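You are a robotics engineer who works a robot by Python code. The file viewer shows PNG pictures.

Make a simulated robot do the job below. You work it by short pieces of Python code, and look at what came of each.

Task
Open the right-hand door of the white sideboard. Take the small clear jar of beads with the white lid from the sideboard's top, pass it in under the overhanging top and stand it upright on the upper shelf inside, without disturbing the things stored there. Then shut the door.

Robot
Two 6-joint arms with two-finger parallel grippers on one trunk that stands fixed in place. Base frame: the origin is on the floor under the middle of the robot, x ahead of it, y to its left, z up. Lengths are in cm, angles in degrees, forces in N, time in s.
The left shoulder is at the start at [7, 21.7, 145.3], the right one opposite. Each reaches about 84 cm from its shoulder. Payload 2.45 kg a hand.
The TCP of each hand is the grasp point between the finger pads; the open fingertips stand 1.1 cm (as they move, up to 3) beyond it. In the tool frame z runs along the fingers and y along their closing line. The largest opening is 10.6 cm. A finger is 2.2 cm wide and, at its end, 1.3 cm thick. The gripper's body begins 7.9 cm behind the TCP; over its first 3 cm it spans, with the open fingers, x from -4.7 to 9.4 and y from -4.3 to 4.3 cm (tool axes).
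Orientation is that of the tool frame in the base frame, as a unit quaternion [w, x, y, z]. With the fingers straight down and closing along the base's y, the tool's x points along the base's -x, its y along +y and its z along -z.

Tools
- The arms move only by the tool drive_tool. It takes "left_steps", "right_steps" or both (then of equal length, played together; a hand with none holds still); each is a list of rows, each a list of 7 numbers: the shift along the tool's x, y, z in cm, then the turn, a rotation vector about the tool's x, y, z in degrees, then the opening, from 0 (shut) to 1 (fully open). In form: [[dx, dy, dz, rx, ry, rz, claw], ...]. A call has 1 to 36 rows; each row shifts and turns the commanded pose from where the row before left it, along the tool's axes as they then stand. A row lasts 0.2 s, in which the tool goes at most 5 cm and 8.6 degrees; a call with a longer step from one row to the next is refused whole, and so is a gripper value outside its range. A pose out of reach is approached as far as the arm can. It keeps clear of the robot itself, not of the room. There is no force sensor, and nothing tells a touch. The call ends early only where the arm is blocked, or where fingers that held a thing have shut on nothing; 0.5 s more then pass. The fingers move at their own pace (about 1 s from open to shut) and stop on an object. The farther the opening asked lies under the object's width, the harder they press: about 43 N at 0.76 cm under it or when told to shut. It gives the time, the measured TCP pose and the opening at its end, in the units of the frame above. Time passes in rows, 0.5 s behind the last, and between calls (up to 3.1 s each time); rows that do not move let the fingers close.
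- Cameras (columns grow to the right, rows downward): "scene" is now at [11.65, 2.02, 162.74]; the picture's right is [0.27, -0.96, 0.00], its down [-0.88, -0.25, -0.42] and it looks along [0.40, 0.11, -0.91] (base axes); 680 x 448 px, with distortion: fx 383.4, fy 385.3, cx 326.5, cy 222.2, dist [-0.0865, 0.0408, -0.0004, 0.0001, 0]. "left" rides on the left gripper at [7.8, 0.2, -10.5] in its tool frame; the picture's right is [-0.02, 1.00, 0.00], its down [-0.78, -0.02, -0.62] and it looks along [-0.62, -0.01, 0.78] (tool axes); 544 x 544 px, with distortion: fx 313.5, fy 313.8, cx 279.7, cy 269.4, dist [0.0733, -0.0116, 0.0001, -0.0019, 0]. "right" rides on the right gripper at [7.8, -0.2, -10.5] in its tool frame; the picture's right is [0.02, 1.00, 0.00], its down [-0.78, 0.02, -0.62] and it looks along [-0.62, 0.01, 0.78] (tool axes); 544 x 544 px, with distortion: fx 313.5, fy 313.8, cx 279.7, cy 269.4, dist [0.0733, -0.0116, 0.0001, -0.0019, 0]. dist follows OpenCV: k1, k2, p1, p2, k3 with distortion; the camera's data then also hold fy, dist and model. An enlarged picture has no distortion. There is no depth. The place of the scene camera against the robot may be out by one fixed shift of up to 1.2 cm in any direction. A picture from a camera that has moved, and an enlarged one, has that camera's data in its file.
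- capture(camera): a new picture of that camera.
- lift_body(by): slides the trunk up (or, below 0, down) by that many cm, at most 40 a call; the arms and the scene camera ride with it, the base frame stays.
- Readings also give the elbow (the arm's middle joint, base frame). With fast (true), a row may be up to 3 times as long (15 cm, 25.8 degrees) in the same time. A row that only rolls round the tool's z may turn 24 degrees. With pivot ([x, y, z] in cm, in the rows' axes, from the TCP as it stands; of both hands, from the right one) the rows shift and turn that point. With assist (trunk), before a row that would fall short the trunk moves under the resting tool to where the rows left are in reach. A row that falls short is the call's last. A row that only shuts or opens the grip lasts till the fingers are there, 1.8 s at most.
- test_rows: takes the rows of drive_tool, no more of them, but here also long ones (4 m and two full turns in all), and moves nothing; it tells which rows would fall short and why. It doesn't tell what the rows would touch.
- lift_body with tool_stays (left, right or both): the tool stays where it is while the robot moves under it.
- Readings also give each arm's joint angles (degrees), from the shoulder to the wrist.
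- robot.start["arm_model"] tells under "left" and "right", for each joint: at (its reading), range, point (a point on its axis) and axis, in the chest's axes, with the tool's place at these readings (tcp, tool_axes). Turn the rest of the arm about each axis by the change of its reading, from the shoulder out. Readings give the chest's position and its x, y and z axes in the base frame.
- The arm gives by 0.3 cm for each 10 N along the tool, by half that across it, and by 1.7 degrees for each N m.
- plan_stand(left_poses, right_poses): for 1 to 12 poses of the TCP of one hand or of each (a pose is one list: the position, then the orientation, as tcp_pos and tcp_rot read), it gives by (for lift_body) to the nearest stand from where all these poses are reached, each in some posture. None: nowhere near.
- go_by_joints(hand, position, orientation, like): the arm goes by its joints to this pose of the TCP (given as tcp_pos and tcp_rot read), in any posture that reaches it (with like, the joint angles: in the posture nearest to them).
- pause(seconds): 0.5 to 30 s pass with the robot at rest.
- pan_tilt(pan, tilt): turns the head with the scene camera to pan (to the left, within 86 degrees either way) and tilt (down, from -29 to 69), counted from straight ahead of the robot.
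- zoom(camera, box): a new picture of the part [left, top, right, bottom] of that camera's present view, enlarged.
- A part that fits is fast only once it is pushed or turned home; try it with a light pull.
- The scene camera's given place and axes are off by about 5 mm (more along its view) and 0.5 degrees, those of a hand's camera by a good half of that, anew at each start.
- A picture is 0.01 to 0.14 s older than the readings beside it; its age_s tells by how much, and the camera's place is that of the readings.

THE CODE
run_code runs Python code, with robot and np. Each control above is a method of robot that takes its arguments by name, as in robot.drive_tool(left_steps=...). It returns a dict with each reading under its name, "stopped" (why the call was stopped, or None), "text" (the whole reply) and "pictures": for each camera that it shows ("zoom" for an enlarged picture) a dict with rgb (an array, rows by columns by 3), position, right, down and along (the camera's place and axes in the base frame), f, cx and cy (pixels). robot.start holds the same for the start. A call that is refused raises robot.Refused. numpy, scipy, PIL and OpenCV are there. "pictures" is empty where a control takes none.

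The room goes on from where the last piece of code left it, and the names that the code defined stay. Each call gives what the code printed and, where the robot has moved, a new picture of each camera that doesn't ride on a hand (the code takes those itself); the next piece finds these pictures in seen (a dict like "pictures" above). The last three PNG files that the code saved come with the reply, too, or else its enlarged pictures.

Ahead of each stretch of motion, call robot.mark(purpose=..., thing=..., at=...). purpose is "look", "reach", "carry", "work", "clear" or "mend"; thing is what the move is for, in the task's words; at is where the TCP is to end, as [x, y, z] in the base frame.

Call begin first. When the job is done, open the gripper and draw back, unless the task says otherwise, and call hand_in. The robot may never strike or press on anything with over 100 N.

Request:
begin()

```text
The code runs in /workdir/runs/start0.
t: 0.0
left_tcp_pos: [31.78, 46.69, 98.28]
left_tcp_rot: [-0.001, 0.0, 1.0, -0.001]
left_gripper_width: 10.6
left_joint angles: [-39.8, 81.8, 0.0, 103.3, 71.5, -53.3, 16.6]
left_elbow: [6.5, 51.0, 139.97]
right_tcp_pos: [32.2, -21.46, 102.69]
right_tcp_rot: [-0.002, 0.0, 1.0, -0.001]
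right_gripper_width: 10.6
right_joint angles: [-17.6, 0.1, 0.0, 127.8, 0.1, -110.2, 0.1]
right_elbow: [0.84, -21.42, 116.1]
trunk travel left (down, up): [-92.5, 1.5]
chest position: [0.18, 0.16, 145.24]
chest axes: [[1.0, 0.0, -0.0014], [0.0, 1.0, -0.0013], [0.0014, 0.0013, 1.0]]
head pan, tilt: [15.8, 65.4]
at 0 s; pictures: scene
```

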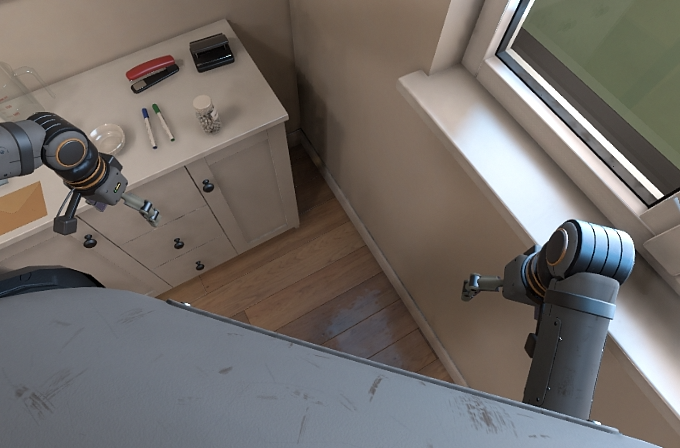

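```python
import json
from PIL import Image
s=robot.start
for k,v in s.items():
    if k!='pictures': print(k, v)
p=s['pictures']['scene']
print({k:v for k,v in p.items() if k!='rgb'})
l=robot.capture(camera='left'); r=robot.capture(camera='right')
print(l['text'])
Image.fromarray(l['pictures']['left']['rgb']).save('l.png')
Image.fromarray(r['pictures']['right']['rgb']).save('r.png')
Image.fromarray(p['rgb']).resize((1360,896),Image.LANCZOS).save('s.png')
```

```text
stopped None
text t: 0.0
left_tcp_pos: [31.78, 46.69, 98.28]
left_tcp_rot: [-0.001, 0.0, 1.0, -0.001]
left_gripper_width: 10.6
left_joint angles: [-39.8, 81.8, 0.0, 103.3, 71.5, -53.3, 16.6]
left_elbow: [6.5, 51.0, 139.97]
right_tcp_pos: [32.2, -21.46, 102.69]
right_tcp_rot: [-0.002, 0.0, 1.0, -0.001]
right_gripper_width: 10.6
right_joint angles: [-17.6, 0.1, 0.0, 127.8, 0.1, -110.2, 0.1]
right_elbow: [0.84, -21.42, 116.1]
trunk travel left (down, up): [-92.5, 1.5]
chest position: [0.18, 0.16, 145.24]
chest axes: [[1.0, 0.0, -0.0014], [0.0, 1.0, -0.0013], [0.0014, 0.0013, 1.0]]
head pan, tilt: [15.8, 65.4]
t 0.0
left_tcp_pos [31.78, 46.69, 98.28]
left_tcp_rot [-0.001, 0.0, 1.0, -0.001]
left_gripper_width 10.6
left_joint angles [-39.8, 81.8, 0.0, 103.3, 71.5, -53.3, 16.6]
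left_elbow [6.5, 51.0, 139.97]
right_tcp_pos [32.2, -21.46, 102.69]
right_tcp_rot [-0.002, 0.0, 1.0, -0.001]
right_gripper_width 10.6
right_joint angles [-17.6, 0.1, 0.0, 127.8, 0.1, -110.2, 0.1]
right_elbow [0.84, -21.42, 116.1]
trunk travel left (down, up) [-92.5, 1.5]
chest position [0.18, 0.16, 145.24]
chest axes [[1.0, 0.0, -0.0014], [0.0, 1.0, -0.0013], [0.0014, 0.0013, 1.0]]
head pan, tilt [15.8, 65.4]
arm_model {'left': {'at': [-39.8, 81.76, 0.0, 103.35, 71.45, -53.31, 16.57], 'range': [[-66.0, 170.0], [-23.0, 147.0], [0.0, 0.0], [2.0, 144.0], [-164.0, 164.0], [-115.0, 55.0], [-172.0, 172.0]], 'point': [[6.8, 14.58, 0.07], [6.8, 21.49, 0.08], [5.98, 30.32, -0.89], [6.35, 50.95, -5.05], [14.55, 51.44, -11.96], [31.42, 46.45, -25.04], [31.43, 46.46, -30.54]], 'axis': [[0.0, -1.0, -0.0013], [0.7692, 0.0008, -0.639], [0.0, 0.0, 0.0], [-0.6324, -0.1423, -0.7614], [-0.7696, 0.2277, 0.5966], [-0.2851, -0.9585, -0.0019], [-0.0016, -0.0015, 1.0]], 'slides': [False, False, False, False, False, False, False], 'tcp': [31.46, 46.48, -46.74], 'tool_axes': [[-1.0, 0.0, -0.0016], [-0.0001, 1.0, 0.0015], [0.0016, 0.0015, -1.0]]}, 'right': {'at': [-17.6, 0.11, 0.0, 127.84, 0.12, -110.22, 0.08], 'range': [[-66.0, 170.0], [-23.0, 147.0], [0.0, 0.0], [2.0, 144.0], [-164.0, 164.0], [-115.0, 55.0], [-172.0, 172.0]], 'point': [[6.8, -14.95, 0.03], [6.8, -21.85, 0.03], [4.11, -21.86, -8.49], [0.66, -21.87, -29.24], [11.36, -21.86, -28.44], [31.92, -21.85, -20.82], [31.93, -21.84, -26.32]], 'axis': [[0.0, -1.0, -0.0013], [-0.9536, -0.0004, 0.301], [0.0, 0.0, 0.0], [0.0006, -1.0, 0.0006], [0.9378, 0.0007, 0.3473], [0.0013, -1.0, -0.0015], [0.0018, 0.0015, -1.0]], 'slides': [False, False, False, False, False, False, False], 'tcp': [31.96, -21.82, -42.52], 'tool_axes': [[-1.0, 0.0001, -0.0018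], [0.0001, 1.0, 0.0015], [0.0018, 0.0015, -1.0]]}}
{'position': array([ 11.65,   2.02, 162.74]), 'right': array([ 2.728e-01, -9.621e-01,  8.000e-04]), 'down': array([-0.8751, -0.2485, -0.4153]), 'along': array([ 0.3997,  0.1126, -0.9097]), 'f': 383.4, 'cx': 326.5, 'cy': 222.2, 'fy': 385.3, 'dist': array([-0.0865,  0.0408, -0.0004,  0.0001,  0.    ]), 'model': 'radial', 'age_s': 0.095}
taken
at 0 s; pictures: l.png, r.png, s.png
```

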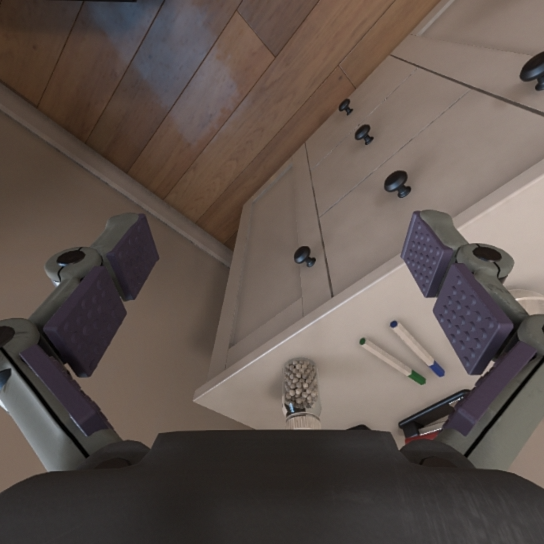

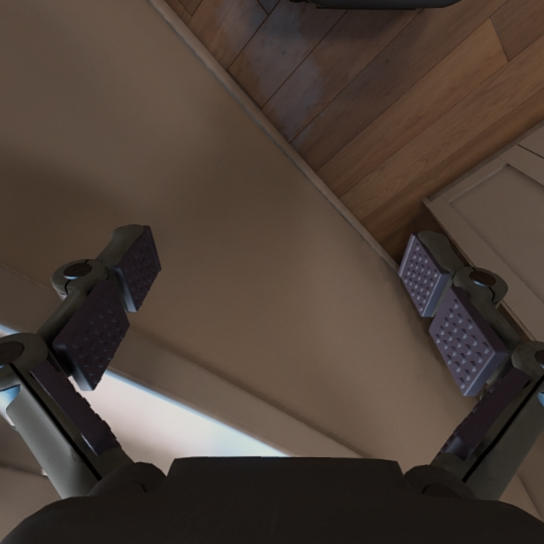

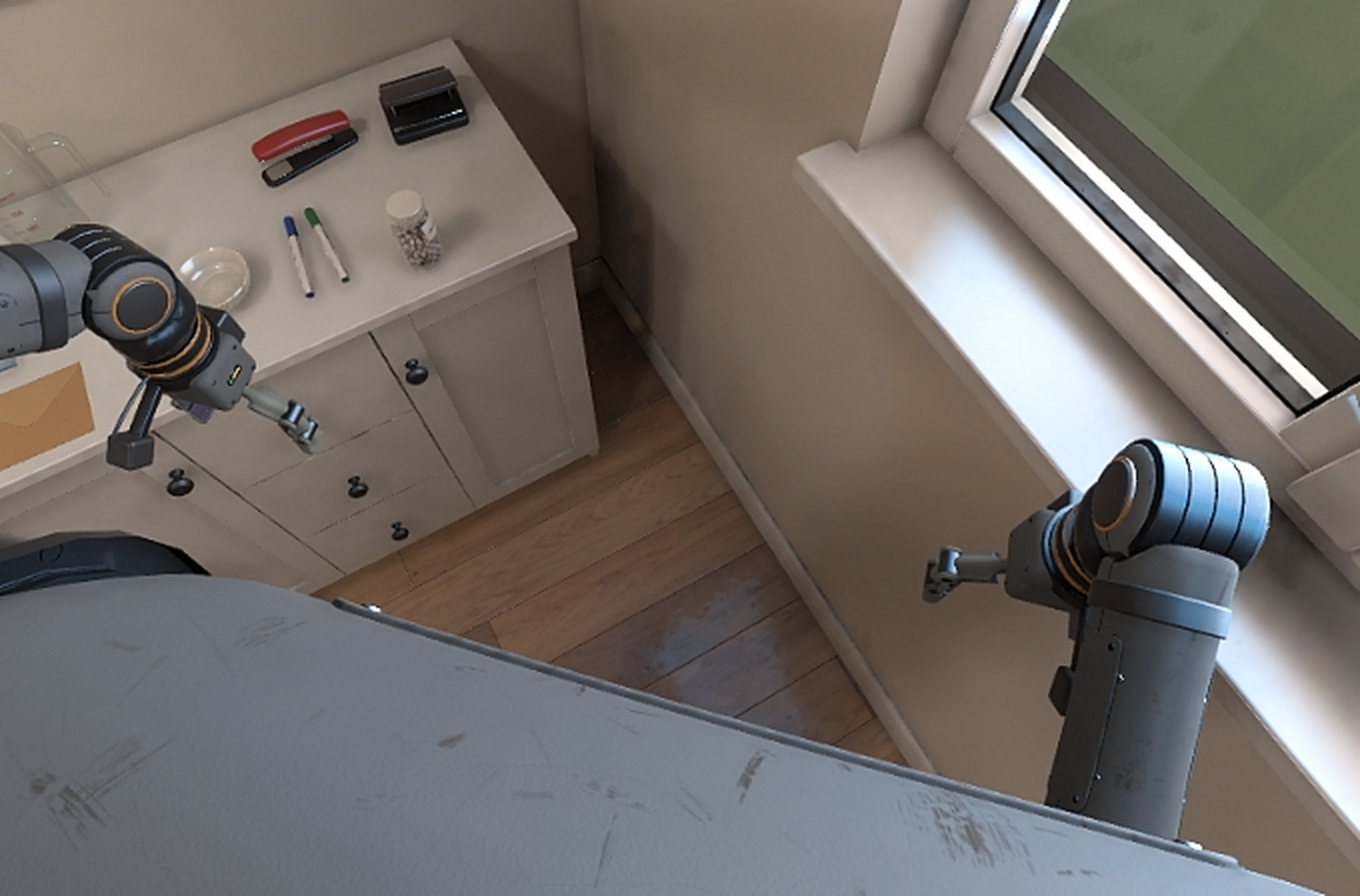

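```python
import cv2
from scipy.spatial.transform import Rotation as R
np.set_printoptions(precision=2,suppress=True,linewidth=150)
def ray(p,u,v):
    fx=p['f']; fy=p.get('fy',fx)
    K=np.array([[fx,0,p['cx']],[0,fy,p['cy']],[0,0,1.]])
    d=np.array(p.get('dist',np.zeros(5)),float) if p.get('dist') is not None else np.zeros(5)
    x,y=cv2.undistortPoints(np.array([[[u,v]]],float),K,d)[0,0]
    w=x*np.array(p['right'])+y*np.array(p['down'])+np.array(p['along'])
    return np.array(p['position'],float),w/np.linalg.norm(w)
def proj(p,X):
    X=np.atleast_2d(np.array(X,float))-p['position']
    C=np.stack([X@p['right'],X@p['down'],X@p['along']],1)
    fx=p['f']; fy=p.get('fy',fx)
    K=np.array([[fx,0,p['cx']],[0,fy,p['cy']],[0,0,1.]])
    d=np.array(p.get('dist',np.zeros(5)),float) if p.get('dist') is not None else np.zeros(5)
    return cv2.projectPoints(C,np.zeros(3),np.zeros(3),K,d)[0][:,0]
def tri(*rs):
    A=np.zeros((3,3));b=np.zeros(3)
    for o,d in rs:
        M=np.eye(3)-np.outer(d,d);A+=M;b+=M@o
    X=np.linalg.solve(A,b)
    return X,[float(np.linalg.norm(np.cross(X-o,d))) for o,d in rs]
def hit(r,z):
    o,d=r; return o+d*(z-o[2])/d[2]
def hitp(r,p0,n):
    o,d=r; return o+d*((np.array(p0)-o)@n)/(d@n)
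def zm(cam,box,name):
    z=robot.zoom(camera=cam,box=box)['pictures']['zoom']
    Image.fromarray(z['rgb']).save(name); print(name,z['rgb'].shape,z['f'],z['cx'],z['cy'])
    return z
S0=s['pictures']['scene'];L0=l['pictures']['left'];R0=r['pictures']['right']
zs1=zm('scene',[160,80,320,270],'zs1.png')
zl1=zm('left',[180,130,380,440],'zl1.png')
zs2=zm('scene',[170,80,250,200],'zs2.png')
```

```text
zs1.png (449, 680, 3) 890.3 545.6 336.6
zl1.png (544, 544, 3) 560.2 271.0 245.3
zs2.png (449, 680, 3) 1403.2 773.6 529.9
at 0 s; pictures: zs1.png, zl1.png, zs2.png
```

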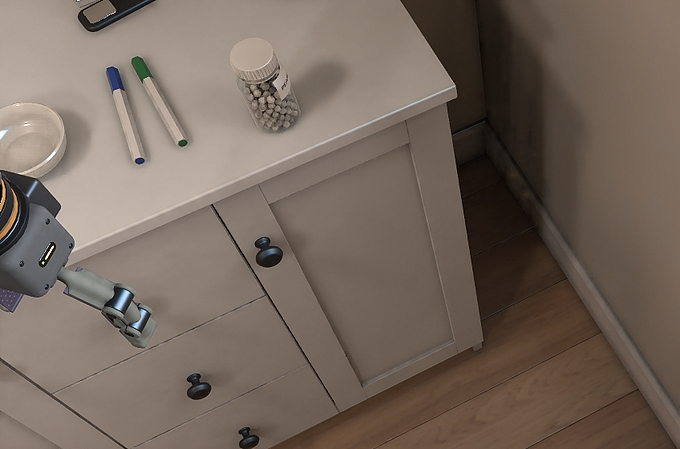

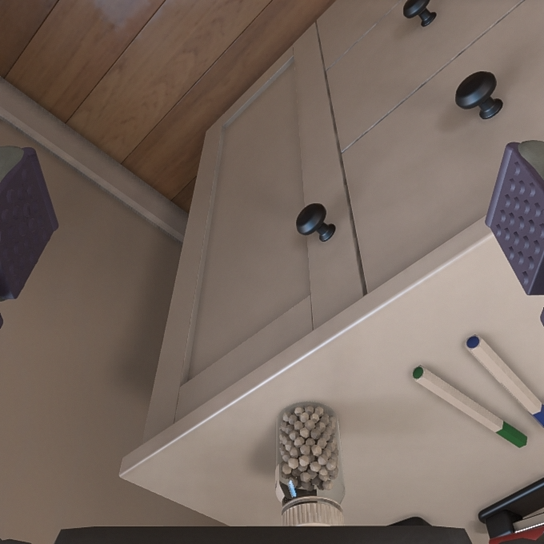

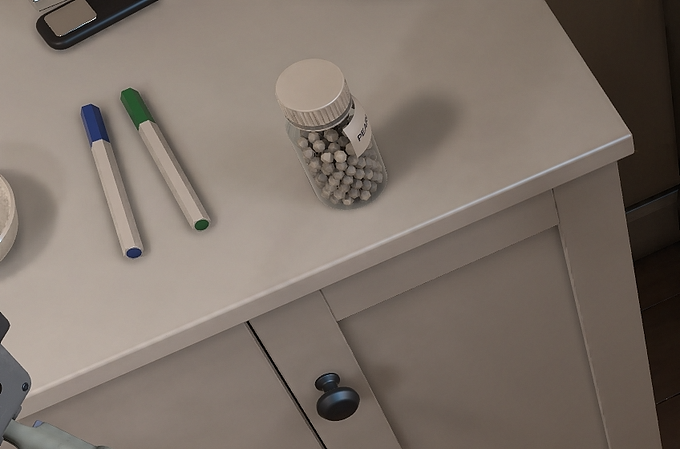

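```python
pts={
'knobhead':((269,256),(311,218)),
'knobbase':((263,243),(327,232)),
'topcorner_up':((456,86),(120,475)),
'topcorner_low':((457,97),(122,459)),
'green':((183,143),(418,372)),
'blue':((140,161),(473,342)),
'doorBL':((339,412),(316,20)),
'doorBR':((482,341),(207,130)),
'drawer1':((267,295),(342,151)),
'knob2':((199,391),(416,6)),
'knob2base':((194,379),(428,18)),
'panelTL':((270,204),(310,295)),
'panelTR':((409,143),(180,385)),
'panelBL':((363,387),(293,52)),
}
for k,(a,b) in pts.items():
    X,e=tri(ray(zs1,*a),ray(zl1,*b)); print(k,X,np.round(e,2))
zr1=zm('right',[400,100,544,330],'zr1.png')
```

```text
knobhead [55.39 50.27 65.41] [0.24 0.24]
knobbase [57.05 51.83 65.34] [0.16 0.16]
topcorner_up [76.28 31.1  79.51] [0.3 0.3]
topcorner_low [75.95 31.03 77.96] [0.29 0.29]
green [59.7  58.   80.32] [0.15 0.15]
blue [56.14 61.57 80.38] [0.1 0.1]
doorBL [54.94 54.31  5.63] [0.3 0.3]
doorBR [76.06 32.95  5.61] [0.35 0.35]
drawer1 [55.3  54.43 52.68] [0.25 0.25]
knob2 [42.71 63.16 41.54] [0.04 0.04]
knob2base [44.27 64.86 41.15] [0.11 0.11]
panelTL [59.32 49.89 71.76] [0.15 0.15]
panelTR [72.09 36.6  71.9 ] [0.32 0.32]
panelBL [59.04 50.12 10.64] [0.53 0.53]
zr1.png (544, 544, 3) 759.1 -102.8 398.9
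at 0 s; pictures: zr1.png
```

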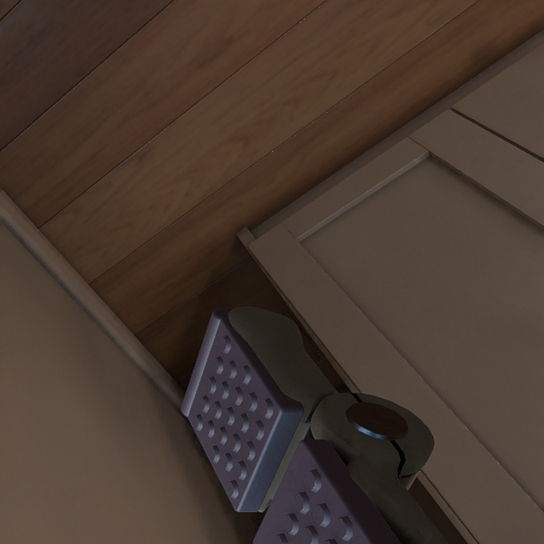

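```python
H0=np.array([76.06,32.95,0])
# front edge direction from the top's edge in scene picture
a=hit(ray(zs1,456,86),79.5); b=hit(ray(zs1,75,250),79.5); print(a,b,np.degrees(np.arctan2(*(a-b)[[1,0]])))
a=hit(ray(zl1,120,475),79.5); b=hit(ray(zl1,490,235),79.5); print(a,b,np.degrees(np.arctan2(*(a-b)[[1,0]])))
a=hit(ray(S0,577/2,232/2),79.5); b=hit(ray(S0,452/2,39/2),79.5); print(a,b,np.degrees(np.arctan2(*(b-a)[[1,0]])),np.linalg.norm(a-b))
ang=np.radians(-45.7)
U=np.array([np.cos(ang),np.sin(ang),0]);N=np.array([-np.sin(ang),np.cos(ang),0]);Z=np.array([0,0,1.])
B=np.stack([U,N,Z],1)
toS=lambda X:(np.array(X,float)-H0)@B
toB=lambda x:H0+np.array(x,float)@B.T
for uv in [(603,287),(700,432),(800,592),(905,762)]:
    print('baseboard floor',toS(hit(ray(S0,uv[0]/2,uv[1]/2),0)))
for uv in [(165,0),(290,143),(398,266)]:
    print('baseboard floor R',toS(hit(ray(R0,*uv),0)))
# sill
for z in [80,85,90,95,100]:
    print(z,'S',toS(hit(ray(S0,797/2,160/2),z)),toS(hit(ray(S0,1075/2,470/2),z)),'R',toS(hit(ray(R0,105,371),z)),toS(hit(ray(R0,285,453),z)))
zs3=zm('scene',[380,40,600,280],'zs3.png')
zs4=zm('scene',[180,88,240,140],'zs4.png')
zl2=zm('left',[255,345,345,435],'zl2.png')
```

```text
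[76.59 31.35 79.5 ] [44.25 63.78 79.5 ] -45.08311030785106
[75.8  31.03 79.5 ] [46.65 60.93 79.5 ] -45.72773126204784
[76.12 31.1  79.5 ] [108.6  63.4  79.5] 44.832110496882564 45.80219916832569
baseboard floor [22.52 42.8  -0.  ]
baseboard floor [23.91 -4.92 -0.  ]
baseboard floor [ 23.96 -48.21   0.  ]
baseboard floor [ 23.86 -87.6    0.  ]
baseboard floor R [ 24.27 -97.31   0.  ]
baseboard floor R [ 23.7  -48.08   0.  ]
baseboard floor R [23.88 25.33  0.  ]
80 S [35.08 -4.82 80.  ] [ 38.   -61.54  80.  ] R [ 59.04 -60.19  80.  ] [ 58.77 -13.67  80.  ]
85 S [31.58 -8.62 85.  ] [ 34.32 -61.91  85.  ] R [ 50.64 -62.44  85.  ] [ 50.41 -22.9   85.  ]
90 S [ 28.08 -12.42  90.  ] [ 30.65 -62.28  90.  ] R [ 42.24 -64.68  90.  ] [ 42.05 -32.12  90.  ]
95 S [ 24.58 -16.22  95.  ] [ 26.97 -62.65  95.  ] R [ 33.84 -66.92  95.  ] [ 33.7  -41.35  95.  ]
100 S [ 21.08 -20.02 100.  ] [ 23.29 -63.03 100.  ] R [ 25.44 -69.16 100.  ] [ 25.34 -50.57 100.  ]
zs3.png (449, 680, 3) 691.7 33.8 341.2
zs4.png (449, 680, 3) 3197.8 1327.4 1136.8
zl2.png (544, 544, 3) 1906.2 148.9 -449.8
at 0 s; pictures: zs3.png, zs4.png, zl2.png
```

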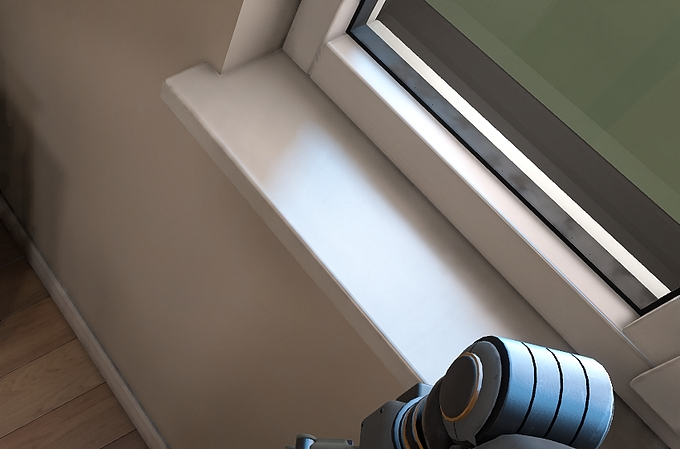

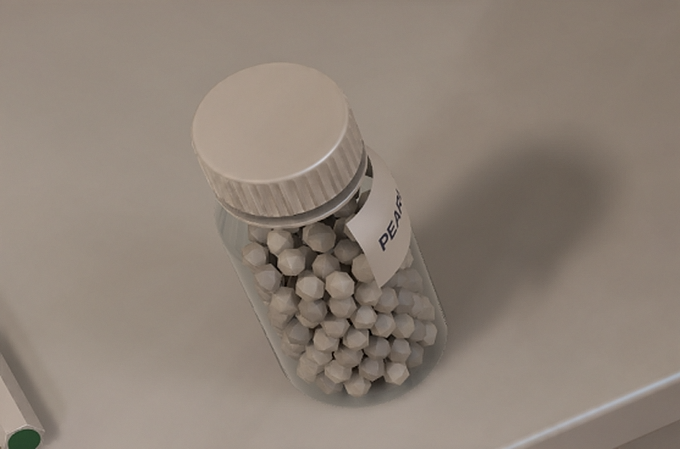

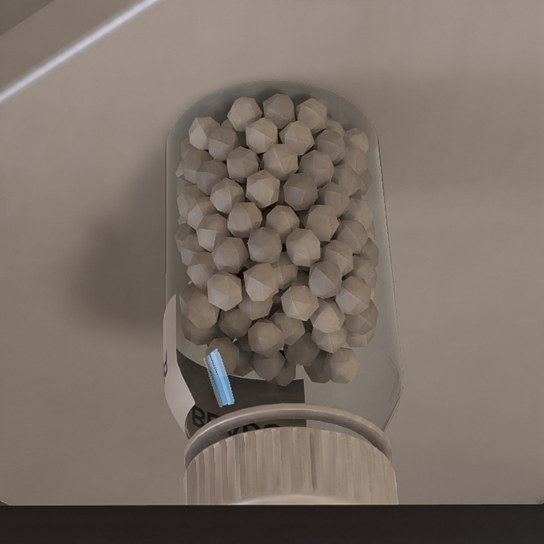

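```python
ang=np.radians(-45.3)
U=np.array([np.cos(ang),np.sin(ang),0]);N=np.array([-np.sin(ang),np.cos(ang),0]);B=np.stack([U,N,Z],1)
from scipy.optimize import least_squares
def hd(r,c):
    o,d=r; dd=d[:2]/np.linalg.norm(d[:2]); v=c-o[:2]; return abs(dd[0]*v[1]-dd[1]*v[0])
sil=[ray(zs4,220,235),ray(zs4,285,372),ray(zs4,412,238),ray(zs4,445,320),ray(zl2,167,150),ray(zl2,165,340),ray(zl2,379,150),ray(zl2,401,360)]
f=least_squares(lambda x:[hd(r_,x[:2])-x[2] for r_ in sil],[65,49,2.5]);print(f.x,f.fun,toS([*f.x[:2],0]))
jar=f.x.copy()
o,d=ray(zs4,272,122); t=((jar[:2]-o[:2])@d[:2])/(d[:2]@d[:2]); print('lid top',o+t*d, 'lid dia',158/3197.8*t*(d@zs4['along']))
print('bottom front',hit(ray(zs4,365,406),79.5),hit(ray(zl2,272,81),79.5))
for k in ['knobhead','knobbase','doorBL','doorBR','topcorner_up','topcorner_low','drawer1','panelTL','panelTR']:
    a,b=pts[k];print(k,toS(tri(ray(zs1,*a),ray(zl1,*b))[0]))
print('BR 3',toS(tri(ray(zs1,482,341),ray(zl1,207,130),ray(zr1,248,245))[0]),tri(ray(zs1,482,341),ray(zl1,207,130),ray(zr1,248,245))[1])
print('BL 3',toS(tri(ray(zs1,339,412),ray(zl1,316,20),ray(zr1,451,108))[0]),tri(ray(zs1,339,412),ray(zl1,316,20),ray(zr1,451,108))[1])
zs5=zm('scene',[190,170,226,200],'zs5.png')
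zl3=zm('left',[280,232,330,282],'zl3.png')
zs6=zm('scene',[250,100,320,240],'zs6.png')
```

```text
[66.05 49.25  2.66] [-0.02 -0.05 -0.05 -0.01 -0.    0.07  0.04  0.03] [-18.63   4.35   0.  ]
lid top [66.09 49.2  90.61] lid dia 4.579554174687812
bottom front [64.51 48.89 79.5 ] [64.26 49.27 79.5 ]
knobhead [-26.85  -2.51  65.41]
knobbase [-26.79  -0.23  65.34]
doorBL [-30.04   0.01   5.63]
doorBR [-0.   -0.01  5.61]
topcorner_up [ 1.46 -1.15 79.51]
topcorner_low [ 1.29 -1.43 77.96]
drawer1 [-29.87   0.36  52.68]
panelTL [-23.82   0.02  71.76]
panelTR [-5.39 -0.25 71.9 ]
BR 3 [-0.01 -0.03  6.89] [0.17559262145129978, 0.8997718920897145, 1.0261708039022586]
BL 3 [-29.84  -0.17   7.31] [0.2735903913412644, 0.8025847043081235, 0.9545048086857946]
zs5.png (449, 680, 3) 5600.8 2087.4 770.4
zl3.png (544, 544, 3) 3413.8 -3.5 406.6
zs6.png (449, 680, 3) 1223.7 473.7 392.3
at 0 s; pictures: zs5.png, zl3.png, zs6.png
```

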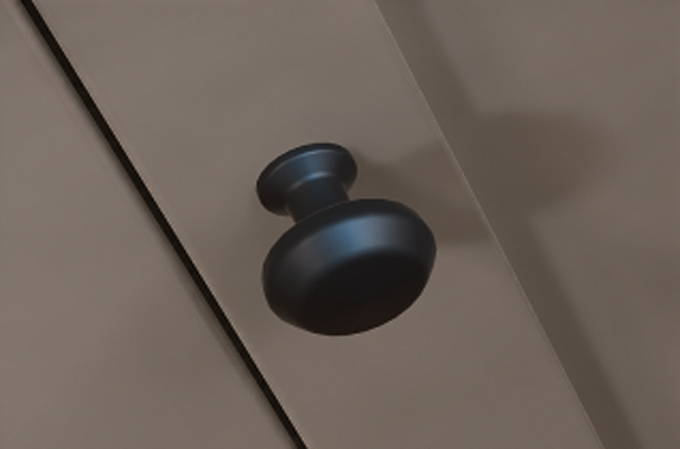

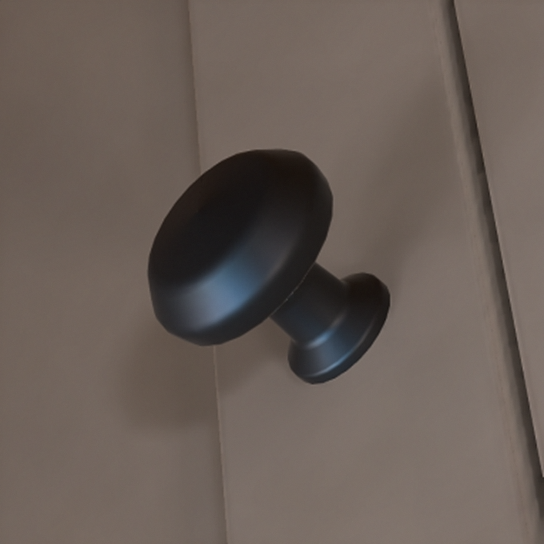

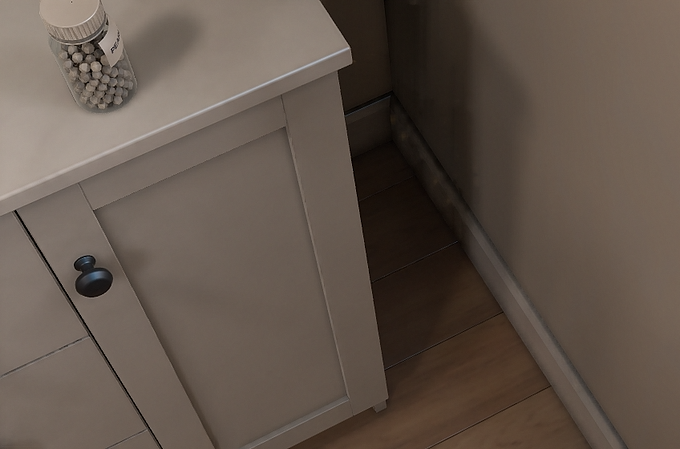

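```python
X,e=tri(ray(zs5,349,266),ray(zl3,240,247));print(X,toS(X),e); knob=X
X,e=tri(ray(zs5,306,179),ray(zl3,340,329));print(X,toS(X),e)
AM=s['arm_model']['left']
def fk(q,chest,full=False):
    Rm=np.eye(3);t=np.zeros(3);P=[]
    for i in range(7):
        a=np.array(AM['axis'][i]);p=np.array(AM['point'][i])
        P.append(Rm@p+t+chest)
        if np.linalg.norm(a)<.5: continue
        Ri=R.from_rotvec(a/np.linalg.norm(a)*np.radians(q[i]-AM['at'][i])).as_matrix()
        t=Rm@(p-Ri@p)+t;Rm=Rm@Ri
    tcp=Rm@np.array(AM['tcp'])+t+chest; T=Rm@np.array(AM['tool_axes']).T
    return (tcp,T,np.array(P)) if full else (tcp,T)
idx=[0,1,3,4,5,6];rng=np.array(AM['range'])[idx]
def ik(p,T,chest,q0):
    def res(x):
        q=np.zeros(7);q[idx]=x;a,b=fk(q,chest)
        return np.r_[a-p,20*R.from_matrix(b@T.T).as_rotvec()]
    f=least_squares(res,np.clip(np.array(q0,float)[idx],rng[:,0]+.01,rng[:,1]-.01),bounds=(rng[:,0],rng[:,1]))
    q=np.zeros(7);q[idx]=f.x;return q,np.linalg.norm(f.fun)
def allik(p,T,chest,n=14):
    out=[];g=np.random.default_rng(0)
    for _ in range(n):
        q0=np.zeros(7);q0[idx]=g.uniform(rng[:,0],rng[:,1]);q0[0]=g.uniform(-30,60);q0[1]=g.uniform(0,60);q,e=ik(p,T,chest,q0)
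        if e<.1 and not any(np.abs(q-o).max()<2 for o in out): out.append(q)
    return out
def ori(yaw,pitch,roll):
    # yaw: left of the inward normal; pitch: down; roll: 0 camera below, 90 camera left, 180 on top, -90 right
    y=np.radians(yaw);pt=np.radians(pitch)
    h=np.cos(y)*N-np.sin(y)*U
    z=np.cos(pt)*h-np.sin(pt)*Z; x=-np.sin(pt)*h-np.cos(pt)*Z
    return np.stack([x,np.cross(z,x),z],1)@R.from_euler('z',roll,degrees=True).as_matrix()
print(ori(0,0,90)[:,0]@U)
ch=np.array([.18,.16,105.24])
for nm,p,o in [('knobL',[-26.85,-4,65.4],(0,0,90)),('knobR',[-26.85,-4,65.4],(0,0,-90)),('preL',[-26.85,-12,65.4],(0,0,90)),('openL',[1,-28,65.4],(30,0,90)),('openR',[1,-28,65.4],(30,0,-90)),('midL',[-17,-22,65.4],(15,0,90)),
  ('jar down',[-18.6,3,86],(-15,25,0)),('jar top',[-18.6,3,86],(-15,15,180)),('shelf down',[-18,8,55],(-15,25,0)),('shelf top',[-18,8,55],(-15,15,180))]:
    print(nm)
    for q in allik(toB(p),ori(*o),ch): print('   ',q,'elbow',toS(fk(q,ch,True)[2][3]))
```

```text
[55.38 50.22 65.49] [-26.82  -2.55  65.49] [0.16965949244727108, 0.1696594924473012]
[57.02 51.86 65.47] [-26.83  -0.24  65.47] [0.16099519670129206, 0.16099519670128587]
-1.0
knobL
    [ -2.37  17.61   0.    75.81 -89.43 -42.75  23.64] elbow [-45.71 -49.4   76.87]
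    [  -2.37   17.62    0.     75.82   90.59   42.75 -156.38] elbow [-45.71 -49.39  76.87]
knobR
    [-2.35 17.6   0.   75.79 90.56 42.75 23.64] elbow [-45.7  -49.39  76.87]
    [  -2.35   17.6     0.     75.78  -89.46  -42.75 -156.34] elbow [-45.69 -49.39  76.87]
preL
    [-14.18  11.6    0.    89.47 -92.67 -46.42  20.39] elbow [-47.82 -55.82  76.33]
    [ -14.18   11.6     0.     89.48   87.35   46.42 -159.63] elbow [-47.82 -55.82  76.33]
openL
openR
midL
    [  -5.48  -16.44    0.     79.71 -114.65  -63.72   17.08] elbow [-34.42 -62.77  76.61]
jar down
    [ 19.35  35.97   0.    97.05   1.68 -60.06  36.09] elbow [-45.41 -37.06  83.62]
jar top
    [  14.22   35.02    0.     97.86   -9.77  -49.23 -135.53] elbow [-46.47 -38.7   82.46]
shelf down
shelf top
at 0 s; pictures: none, as the robot has not moved
```

```python
robot.mark(purpose='look',thing='white sideboard',at=[31.78,46.69,98.28])
o=robot.pan_tilt(pan=42,tilt=47); print(o['text'])
K0=np.array([-26.83,-2.55,65.5])
def doorpose(th,pitch,hinge=(0,0.9),back=1.3,k0=None,off=(0,0,0)):
    k0=K0 if k0 is None else k0
    h=np.array([*hinge,0]);Rz=R.from_euler('z',th,degrees=True).as_matrix()
    k=h+Rz@(k0+np.array(off)-h);T=ori(th,pitch,0)
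    return toB(k)-back*T[:,2],T
for pitch in (50,58):
  q=np.array([10,40,0,90,0,-60,30.])
  for th in range(0,91,10):
    p,T=doorpose(th,pitch);q,e=ik(p,T,ch,q);P=fk(q,ch,True)[2]
    print(pitch,th,q,round(e,2),'elbow',toS(P[3]),'wrist',toS(P[5]))
```

```text
t: 1.3
left_tcp_pos: [31.77, 46.69, 98.3]
left_tcp_rot: [-0.001, 0.0, 1.0, -0.001]
left_gripper_width: 10.6
left_joint angles: [-39.8, 81.8, 0.0, 103.3, 71.6, -53.4, 16.5]
left_elbow: [6.58, 51.27, 140.19]
right_tcp_pos: [32.19, -21.49, 102.67]
right_tcp_rot: [-0.002, 0.0, 1.0, -0.001]
right_gripper_width: 10.6
right_joint angles: [-17.6, 0.1, 0.0, 127.8, 0.1, -110.2, 0.1]
right_elbow: [0.84, -21.42, 116.1]
trunk travel left (down, up): [-92.5, 1.5]
chest position: [0.18, 0.16, 145.24]
chest axes: [[1.0, 0.0, -0.0014], [0.0, 1.0, -0.0012], [0.0014, 0.0012, 1.0]]
head pan, tilt: [41.9, 47.1]
50 0 [  6.1   34.74   0.    91.52   5.61 -69.7   49.05] 0.0 elbow [-48.72 -41.14  81.35] wrist [-26.83 -17.34  83.12]
50 10 [  4.71  26.38   0.    98.01  -6.75 -80.12  57.71] 0.0 elbow [-46.35 -44.05  79.02] wrist [-23.26 -21.72  83.12]
50 20 [  5.78  14.86   0.   100.41 -20.97 -88.46  62.72] 0.0 elbow [-41.88 -47.48  77.02] wrist [-18.98 -25.42  83.12]
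50 30 [  8.5    2.87   0.    98.68 -35.47 -94.01  67.76] 0.0 elbow [-36.47 -50.74  76.37] wrist [-14.12 -28.31  83.12]
50 40 [ 12.84  -6.97   0.    92.85 -47.28 -98.46  75.55] 0.0 elbow [-31.35 -52.82  77.18] wrist [ -8.83 -30.32  83.12]
50 50 [  19.3   -13.35    0.     82.88  -53.89 -103.59   86.75] 0.0 elbow [-26.98 -53.05  78.98] wrist [ -3.28 -31.38  83.12]
50 60 [  28.64  -16.37    0.     68.11  -53.85 -109.11  101.27] 0.0 elbow [-23.15 -51.33  81.69] wrist [  2.38 -31.46  83.12]
50 70 [  42.92  -16.88    0.     44.86  -45.96 -111.79  120.15] 0.0 elbow [-19.26 -47.77  86.49] wrist [  7.96 -30.56  83.12]
50 80 [  63.29  -16.66    0.     10.9   -32.06 -103.48  141.1 ] 1.71 elbow [-15.64 -43.99  95.17] wrist [ 11.33 -29.84  84.19]
50 90 [  65.45  -16.9     0.     10.9   -25.82 -101.39  150.03] 5.38 elbow [-15.33 -43.84  96.2 ] wrist [ 11.99 -29.53  86.33]
58 0 [ 11.07  35.86   0.    87.52  13.68 -75.73  44.26] 0.0 elbow [-47.65 -39.39  82.25] wrist [-26.83 -14.74  85.  ]
58 10 [  8.45  29.53   0.    95.3    3.49 -85.09  55.43] 0.0 elbow [-46.25 -41.9   80.17] wrist [-23.71 -19.17  85.  ]
58 20 [  8.61  19.59   0.    99.15  -9.09 -93.54  62.44] 0.0 elbow [-42.64 -44.92  78.06] wrist [-19.87 -22.98  85.  ]
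58 30 [ 10.58   8.13   0.    99.06 -22.87 -99.48  67.96] 0.0 elbow [-37.7  -48.12  76.92] wrist [-15.42 -26.06  85.  ]
58 40 [  14.06   -2.28    0.     95.03  -35.09 -103.32   75.09] 0.0 elbow [-32.62 -50.66  77.2 ] wrist [-10.5  -28.33  85.  ]
58 50 [  19.31   -9.86    0.     87.07  -43.04 -106.69   85.45] 0.0 elbow [-28.16 -51.71  78.64] wrist [ -5.27 -29.71  85.  ]
58 60 [  26.91  -14.16    0.     74.91  -45.19 -110.16   99.16] 0.0 elbow [-24.34 -50.97  80.94] wrist [  0.13 -30.16  85.  ]
58 70 [  37.92  -15.75    0.     56.99  -40.91 -112.1   116.14] 0.0 elbow [-20.8  -48.52  84.56] wrist [  5.52 -29.67  85.  ]
58 80 [  62.13  -15.26    0.     14.93  -27.68 -102.72  139.61] 0.0 elbow [-16.17 -43.51  94.54] wrist [ 10.74 -28.24  85.  ]
58 90 [ 66.1  -15.76   0.    10.9  -21.84 -98.6  150.01] 3.47 elbow [-15.55 -43.25  96.45] wrist [ 11.52 -28.32  86.84]
at 1 s; pictures: scene
```

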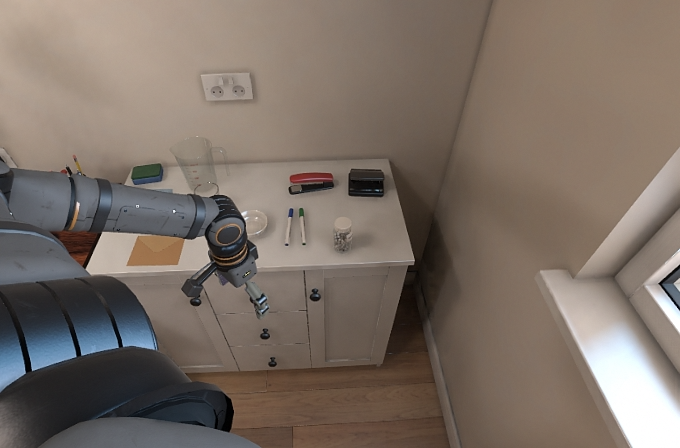

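```python
S1=seen['scene']
robot.mark(purpose='reach',thing='knob of the right-hand door',at=[31.8,46.7,58.3])
st=robot.lift_body(by=-40); print(st['text'])
L2=robot.capture(camera='left')['pictures']['left'];Image.fromarray(L2['rgb']).save('l.png')
R2=robot.capture(camera='right')['pictures']['right'];Image.fromarray(R2['rgb']).save('r.png')
```

```text
t: 6.6
left_tcp_pos: [31.74, 46.76, 58.32]
left_tcp_rot: [-0.001, 0.0, 1.0, -0.001]
left_gripper_width: 10.6
left_joint angles: [-39.9, 82.1, 0.0, 103.3, 71.8, -53.2, 16.5]
left_elbow: [6.56, 50.68, 100.03]
right_tcp_pos: [32.2, -21.7, 62.57]
right_tcp_rot: [-0.002, 0.0, 1.0, -0.001]
right_gripper_width: 10.6
right_joint angles: [-17.6, 0.0, 0.0, 128.1, -0.1, -110.6, 0.0]
right_elbow: [0.73, -21.69, 75.95]
trunk travel left (down, up): [-52.5, 41.5]
chest position: [0.16, 0.13, 105.14]
chest axes: [[1.0, 0.0, -0.0013], [0.0, 1.0, -0.0013], [0.0013, 0.0013, 1.0]]
head pan, tilt: [41.9, 47.1]
at 7 s; pictures: scene, l.png, r.png
```

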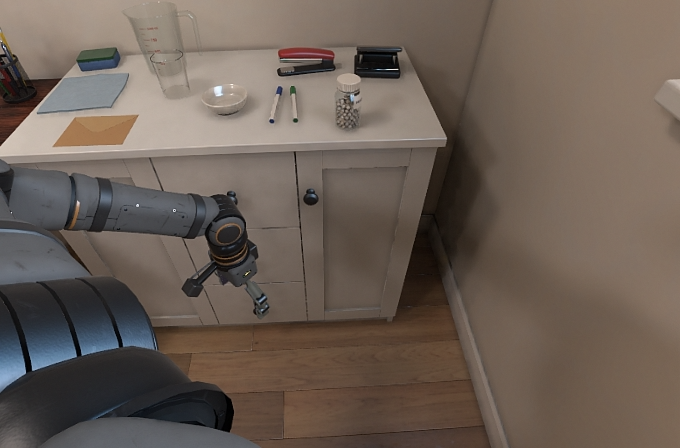

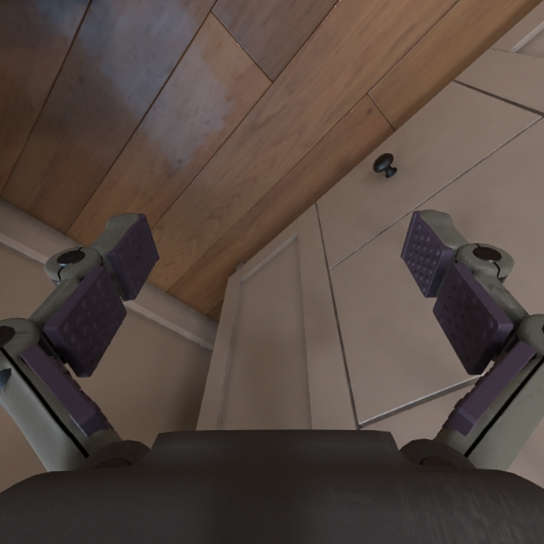

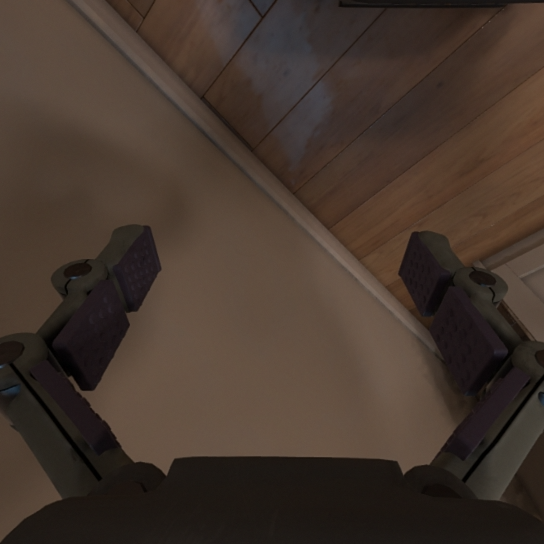

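```python
S2=seen['scene']
from scipy.spatial.transform import Slerp
def pose(o,h='left'):
    q=o[h+'_tcp_rot'];return np.array(o[h+'_tcp_pos'],float),R.from_quat([*q[1:],q[0]]).as_matrix()
def rows_from(cur,path):
    p,T=cur;out=[]
    for p1,T1,g in path:
        out.append([*map(float,T.T@(p1-p)),*map(float,R.from_matrix(T.T@T1).as_rotvec(degrees=True)),float(g)]);p,T=p1,T1
    return out
cur=pose(st)
PIT=58
p,T=doorpose(0,PIT,off=(0,-7,1.5))
path=[(p,T,.65),(*doorpose(0,PIT),.65)]+[(*doorpose(t,PIT),.3) for t in range(5,86,5)]
print(robot.test_rows(left_steps=rows_from(cur,path))['text'])
print(proj(S2,[toB(K0),toB([1.46,-1.15,79.5]),[66.05,49.25,90.6]]))
za=zm('scene',[285,145,345,215],'za.png')
zb=zm('scene',[390,125,460,185],'zb.png')
zc=zm('scene',[315,68,385,135],'zc.png')
```

```text
left hand would fall short: row 13, 14, 15, 16, 17, 18, 19 (row 13: the arm would meet the robot's body; short by 2.6 cm and 6.0 degrees; the last pose is in reach with the trunk moved by -10.0 cm; with assist the robot looks for a place from which the rows are in reach)
[[309.82 201.03]
 [446.28 142.1 ]
 [348.14  79.29]]
za.png (449, 680, 3) 2462.7 414.4 495.2
zb.png (449, 680, 3) 2824.6 -393.8 722.6
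zc.png (449, 680, 3) 2513.2 183.6 1020.1
at 7 s; pictures: scene, za.png, zb.png, zc.png
```

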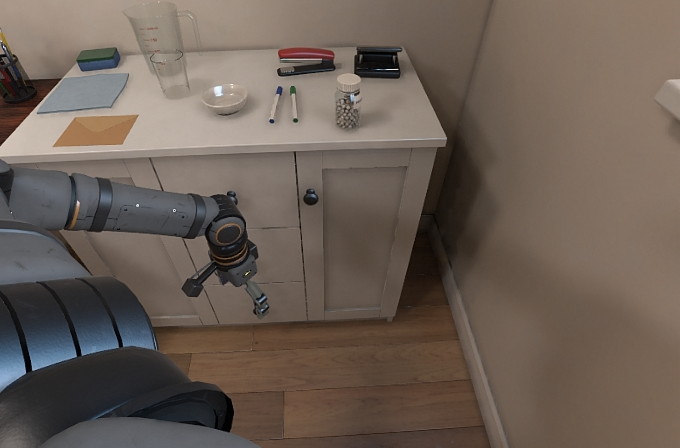

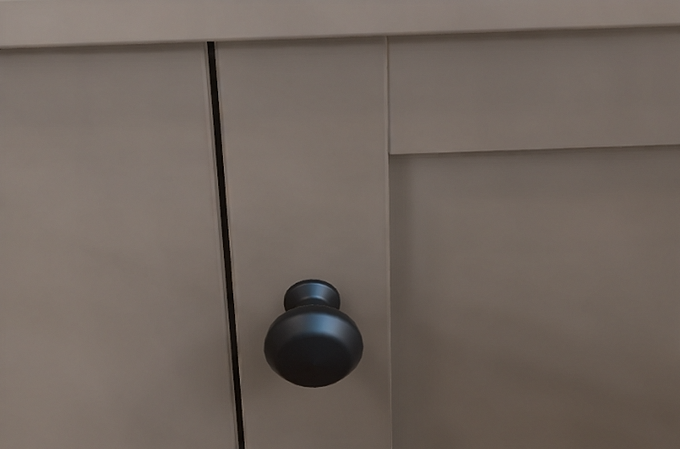

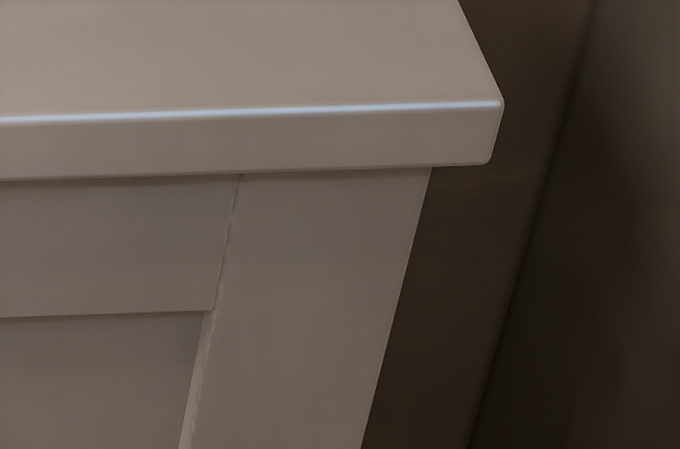

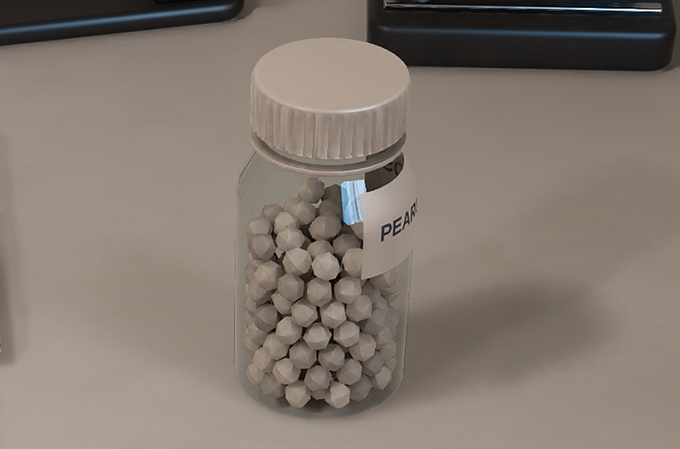

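```python
def pl(p,T):
    q=R.from_matrix(T).as_quat();return [*map(float,p),float(q[3]),*map(float,q[:3])]
for pit in (50,58,64):
  for thm in (70,75,80,85):
    o=robot.plan_stand(left_poses=[pl(*doorpose(t,pit)) for t in [0,20,35,45,50,55,60,65,70,thm]])
    print(pit,thm,o['text'])
for c in (97,95,92,88):
  q=np.array([10,40,0,90,0,-60,30.]);c_=np.array([.16,.13,c])
  for th in (0,20,40,50,60,70,80,85):
    p,T=doorpose(th,58);q,e=ik(p,T,c_,q);P=fk(q,c_,True)[2]
    print(c,th,q,round(e,2),'elbow',toS(P[3]),'wrist',toS(P[5]))
```

```text
50 70 by: None
50 75 by: None
50 80 by: None
50 85 by: None
58 70 by: None
58 75 by: None
58 80 by: None
58 85 by: None
64 70 by: 0.0
64 75 by: 0.0
64 80 by: None
64 85 by: None
97 0 [ 14.72  42.49   0.    95.45  20.22 -86.63  45.36] 0.0 elbow [-48.91 -36.91  76.65] wrist [-26.83 -14.74  85.  ]
97 20 [  14.09   23.61    0.    107.     -5.15 -106.25   59.75] 0.0 elbow [-42.34 -41.89  71.38] wrist [-19.87 -22.98  85.  ]
97 40 [  19.68   -2.59    0.    102.89  -38.12 -114.27   66.77] 0.0 elbow [-30.6  -48.88  70.1 ] wrist [-10.5  -28.33  85.  ]
97 50 [  23.54  -11.95    0.     95.57  -48.95 -115.     76.09] 0.43 elbow [-26.09 -51.18  71.58] wrist [ -5.29 -30.13  84.73]
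97 60 [  28.1   -18.      0.     85.94  -54.16 -115.     89.17] 1.5 elbow [-22.8  -52.18  73.51] wrist [ -0.18 -31.64  84.23]
97 70 [  35.32  -20.28    0.     72.42  -52.19 -115.    105.56] 2.85 elbow [-20.17 -51.11  76.02] wrist [  4.84 -32.04  83.72]
97 80 [  64.97  -15.91    0.     23.32  -28.97 -115.    134.76] 1.31 elbow [-15.63 -43.48  87.67] wrist [ 12.22 -27.33  84.29]
97 85 [  72.54  -16.05    0.     10.9   -23.32 -109.77  143.09] 0.3 elbow [-14.89 -42.84  91.35] wrist [ 12.89 -27.41  85.14]
95 0 [ 16.19  43.86   0.    96.76  21.69 -89.17  45.42] 0.0 elbow [-49.   -36.27  75.34] wrist [-26.83 -14.74  85.  ]
95 20 [  15.97   24.43    0.    108.32   -4.37 -109.24   58.99] 0.0 elbow [-42.06 -41.06  69.87] wrist [-19.87 -22.98  85.  ]
95 40 [  20.65   -3.57    0.    104.64  -40.59 -115.     64.45] 0.53 elbow [-29.92 -48.93  68.34] wrist [-10.44 -28.81  84.59]
95 50 [  23.99  -13.42    0.     97.77  -52.09 -115.     73.5 ] 1.07 elbow [-25.46 -51.61  69.85] wrist [ -5.31 -30.8   84.32]
95 60 [  28.19  -19.55    0.     88.63  -57.39 -115.     86.43] 2.13 elbow [-22.32 -52.78  71.77] wrist [ -0.33 -32.35  83.91]
95 70 [  34.54  -21.97    0.     76.36  -55.9  -115.    102.44] 3.58 elbow [-19.92 -52.02  74.03] wrist [  4.49 -32.95  83.44]
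95 80 [  70.67  -15.76    0.     16.24  -26.93 -115.    135.96] 1.75 elbow [-15.11 -42.85  88.42] wrist [ 12.77 -26.94  84.16]
95 85 [  74.37  -16.12    0.     10.9   -23.07 -111.95  142.51] 0.05 elbow [-14.75 -42.75  90.25] wrist [ 13.18 -27.24  85.03]
92 0 [ 18.86  45.59   0.    98.29  23.65 -92.95  45.23] 0.0 elbow [-48.96 -35.32  73.37] wrist [-26.83 -14.74  85.  ]
92 20 [  19.18   25.47    0.    109.86   -3.44 -113.61   57.65] 0.0 elbow [-41.47 -39.78  67.71] wrist [-19.87 -22.98  85.  ]
92 40 [  21.95   -5.86    0.    107.17  -45.59 -115.     60.56] 1.56 elbow [-28.68 -49.36  65.74] wrist [-10.25 -29.8   83.8 ]
92 50 [  25.06  -15.75    0.    100.68  -56.92 -115.     69.48] 1.93 elbow [-24.39 -52.19  67.39] wrist [ -5.33 -31.78  83.77]
92 60 [  28.76  -21.94    0.     92.15  -62.24 -115.     82.29] 2.95 elbow [-21.48 -53.58  69.31] wrist [ -0.54 -33.37  83.49]
92 70 [  35.    -23.      0.     79.93  -59.   -115.     98.68] 4.58 elbow [-19.53 -52.34  71.34] wrist [  4.01 -33.32  82.85]
92 80 [  81.26  -15.66    0.      2.    -23.1  -112.21  138.21] 1.98 elbow [-14.6  -42.28  90.68] wrist [ 13.04 -26.74  84.18]
92 85 [  82.    -16.14    0.      2.    -20.65 -110.91  143.38] 0.11 elbow [-14.47 -42.49  91.06] wrist [ 13.37 -27.12  84.96]
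88 0 [ 23.32  47.07   0.    99.49  25.53 -98.08  44.31] 0.0 elbow [-48.49 -34.09  70.68] wrist [-26.83 -14.74  85.  ]
88 20 [  21.28   28.62    0.    112.63   -0.1  -115.     57.77] 1.39 elbow [-42.08 -38.32  64.85] wrist [-20.7  -23.34  84.01]
88 40 [  24.42   -9.21    0.    109.88  -52.63 -115.     54.98] 2.72 elbow [-26.73 -49.84  62.57] wrist [ -9.95 -31.06  82.91]
88 50 [  27.22  -18.89    0.    103.78  -63.32 -115.     64.04] 2.91 elbow [-22.8  -52.79  64.4 ] wrist [ -5.34 -32.98  83.14]
88 60 [  30.86  -23.      0.     95.06  -65.87 -115.     77.55] 4.03 elbow [-20.62 -53.43  66.09] wrist [ -1.01 -33.7   82.66]
88 70 [  37.06  -23.      0.     82.64  -61.21 -115.     94.42] 6.07 elbow [-19.01 -51.81  68.01] wrist [  3.44 -33.08  81.91]
88 80 [  48.26  -23.      0.     62.45  -52.84 -115.    115.73] 7.45 elbow [-16.52 -49.31  72.06] wrist [  9.56 -32.7   81.66]
88 85 [  85.78  -16.2     0.      2.    -20.09 -114.82  142.11] 0.34 elbow [-14.45 -42.51  88.95] wrist [ 13.64 -26.94  84.88]
at 7 s; pictures: scene
```

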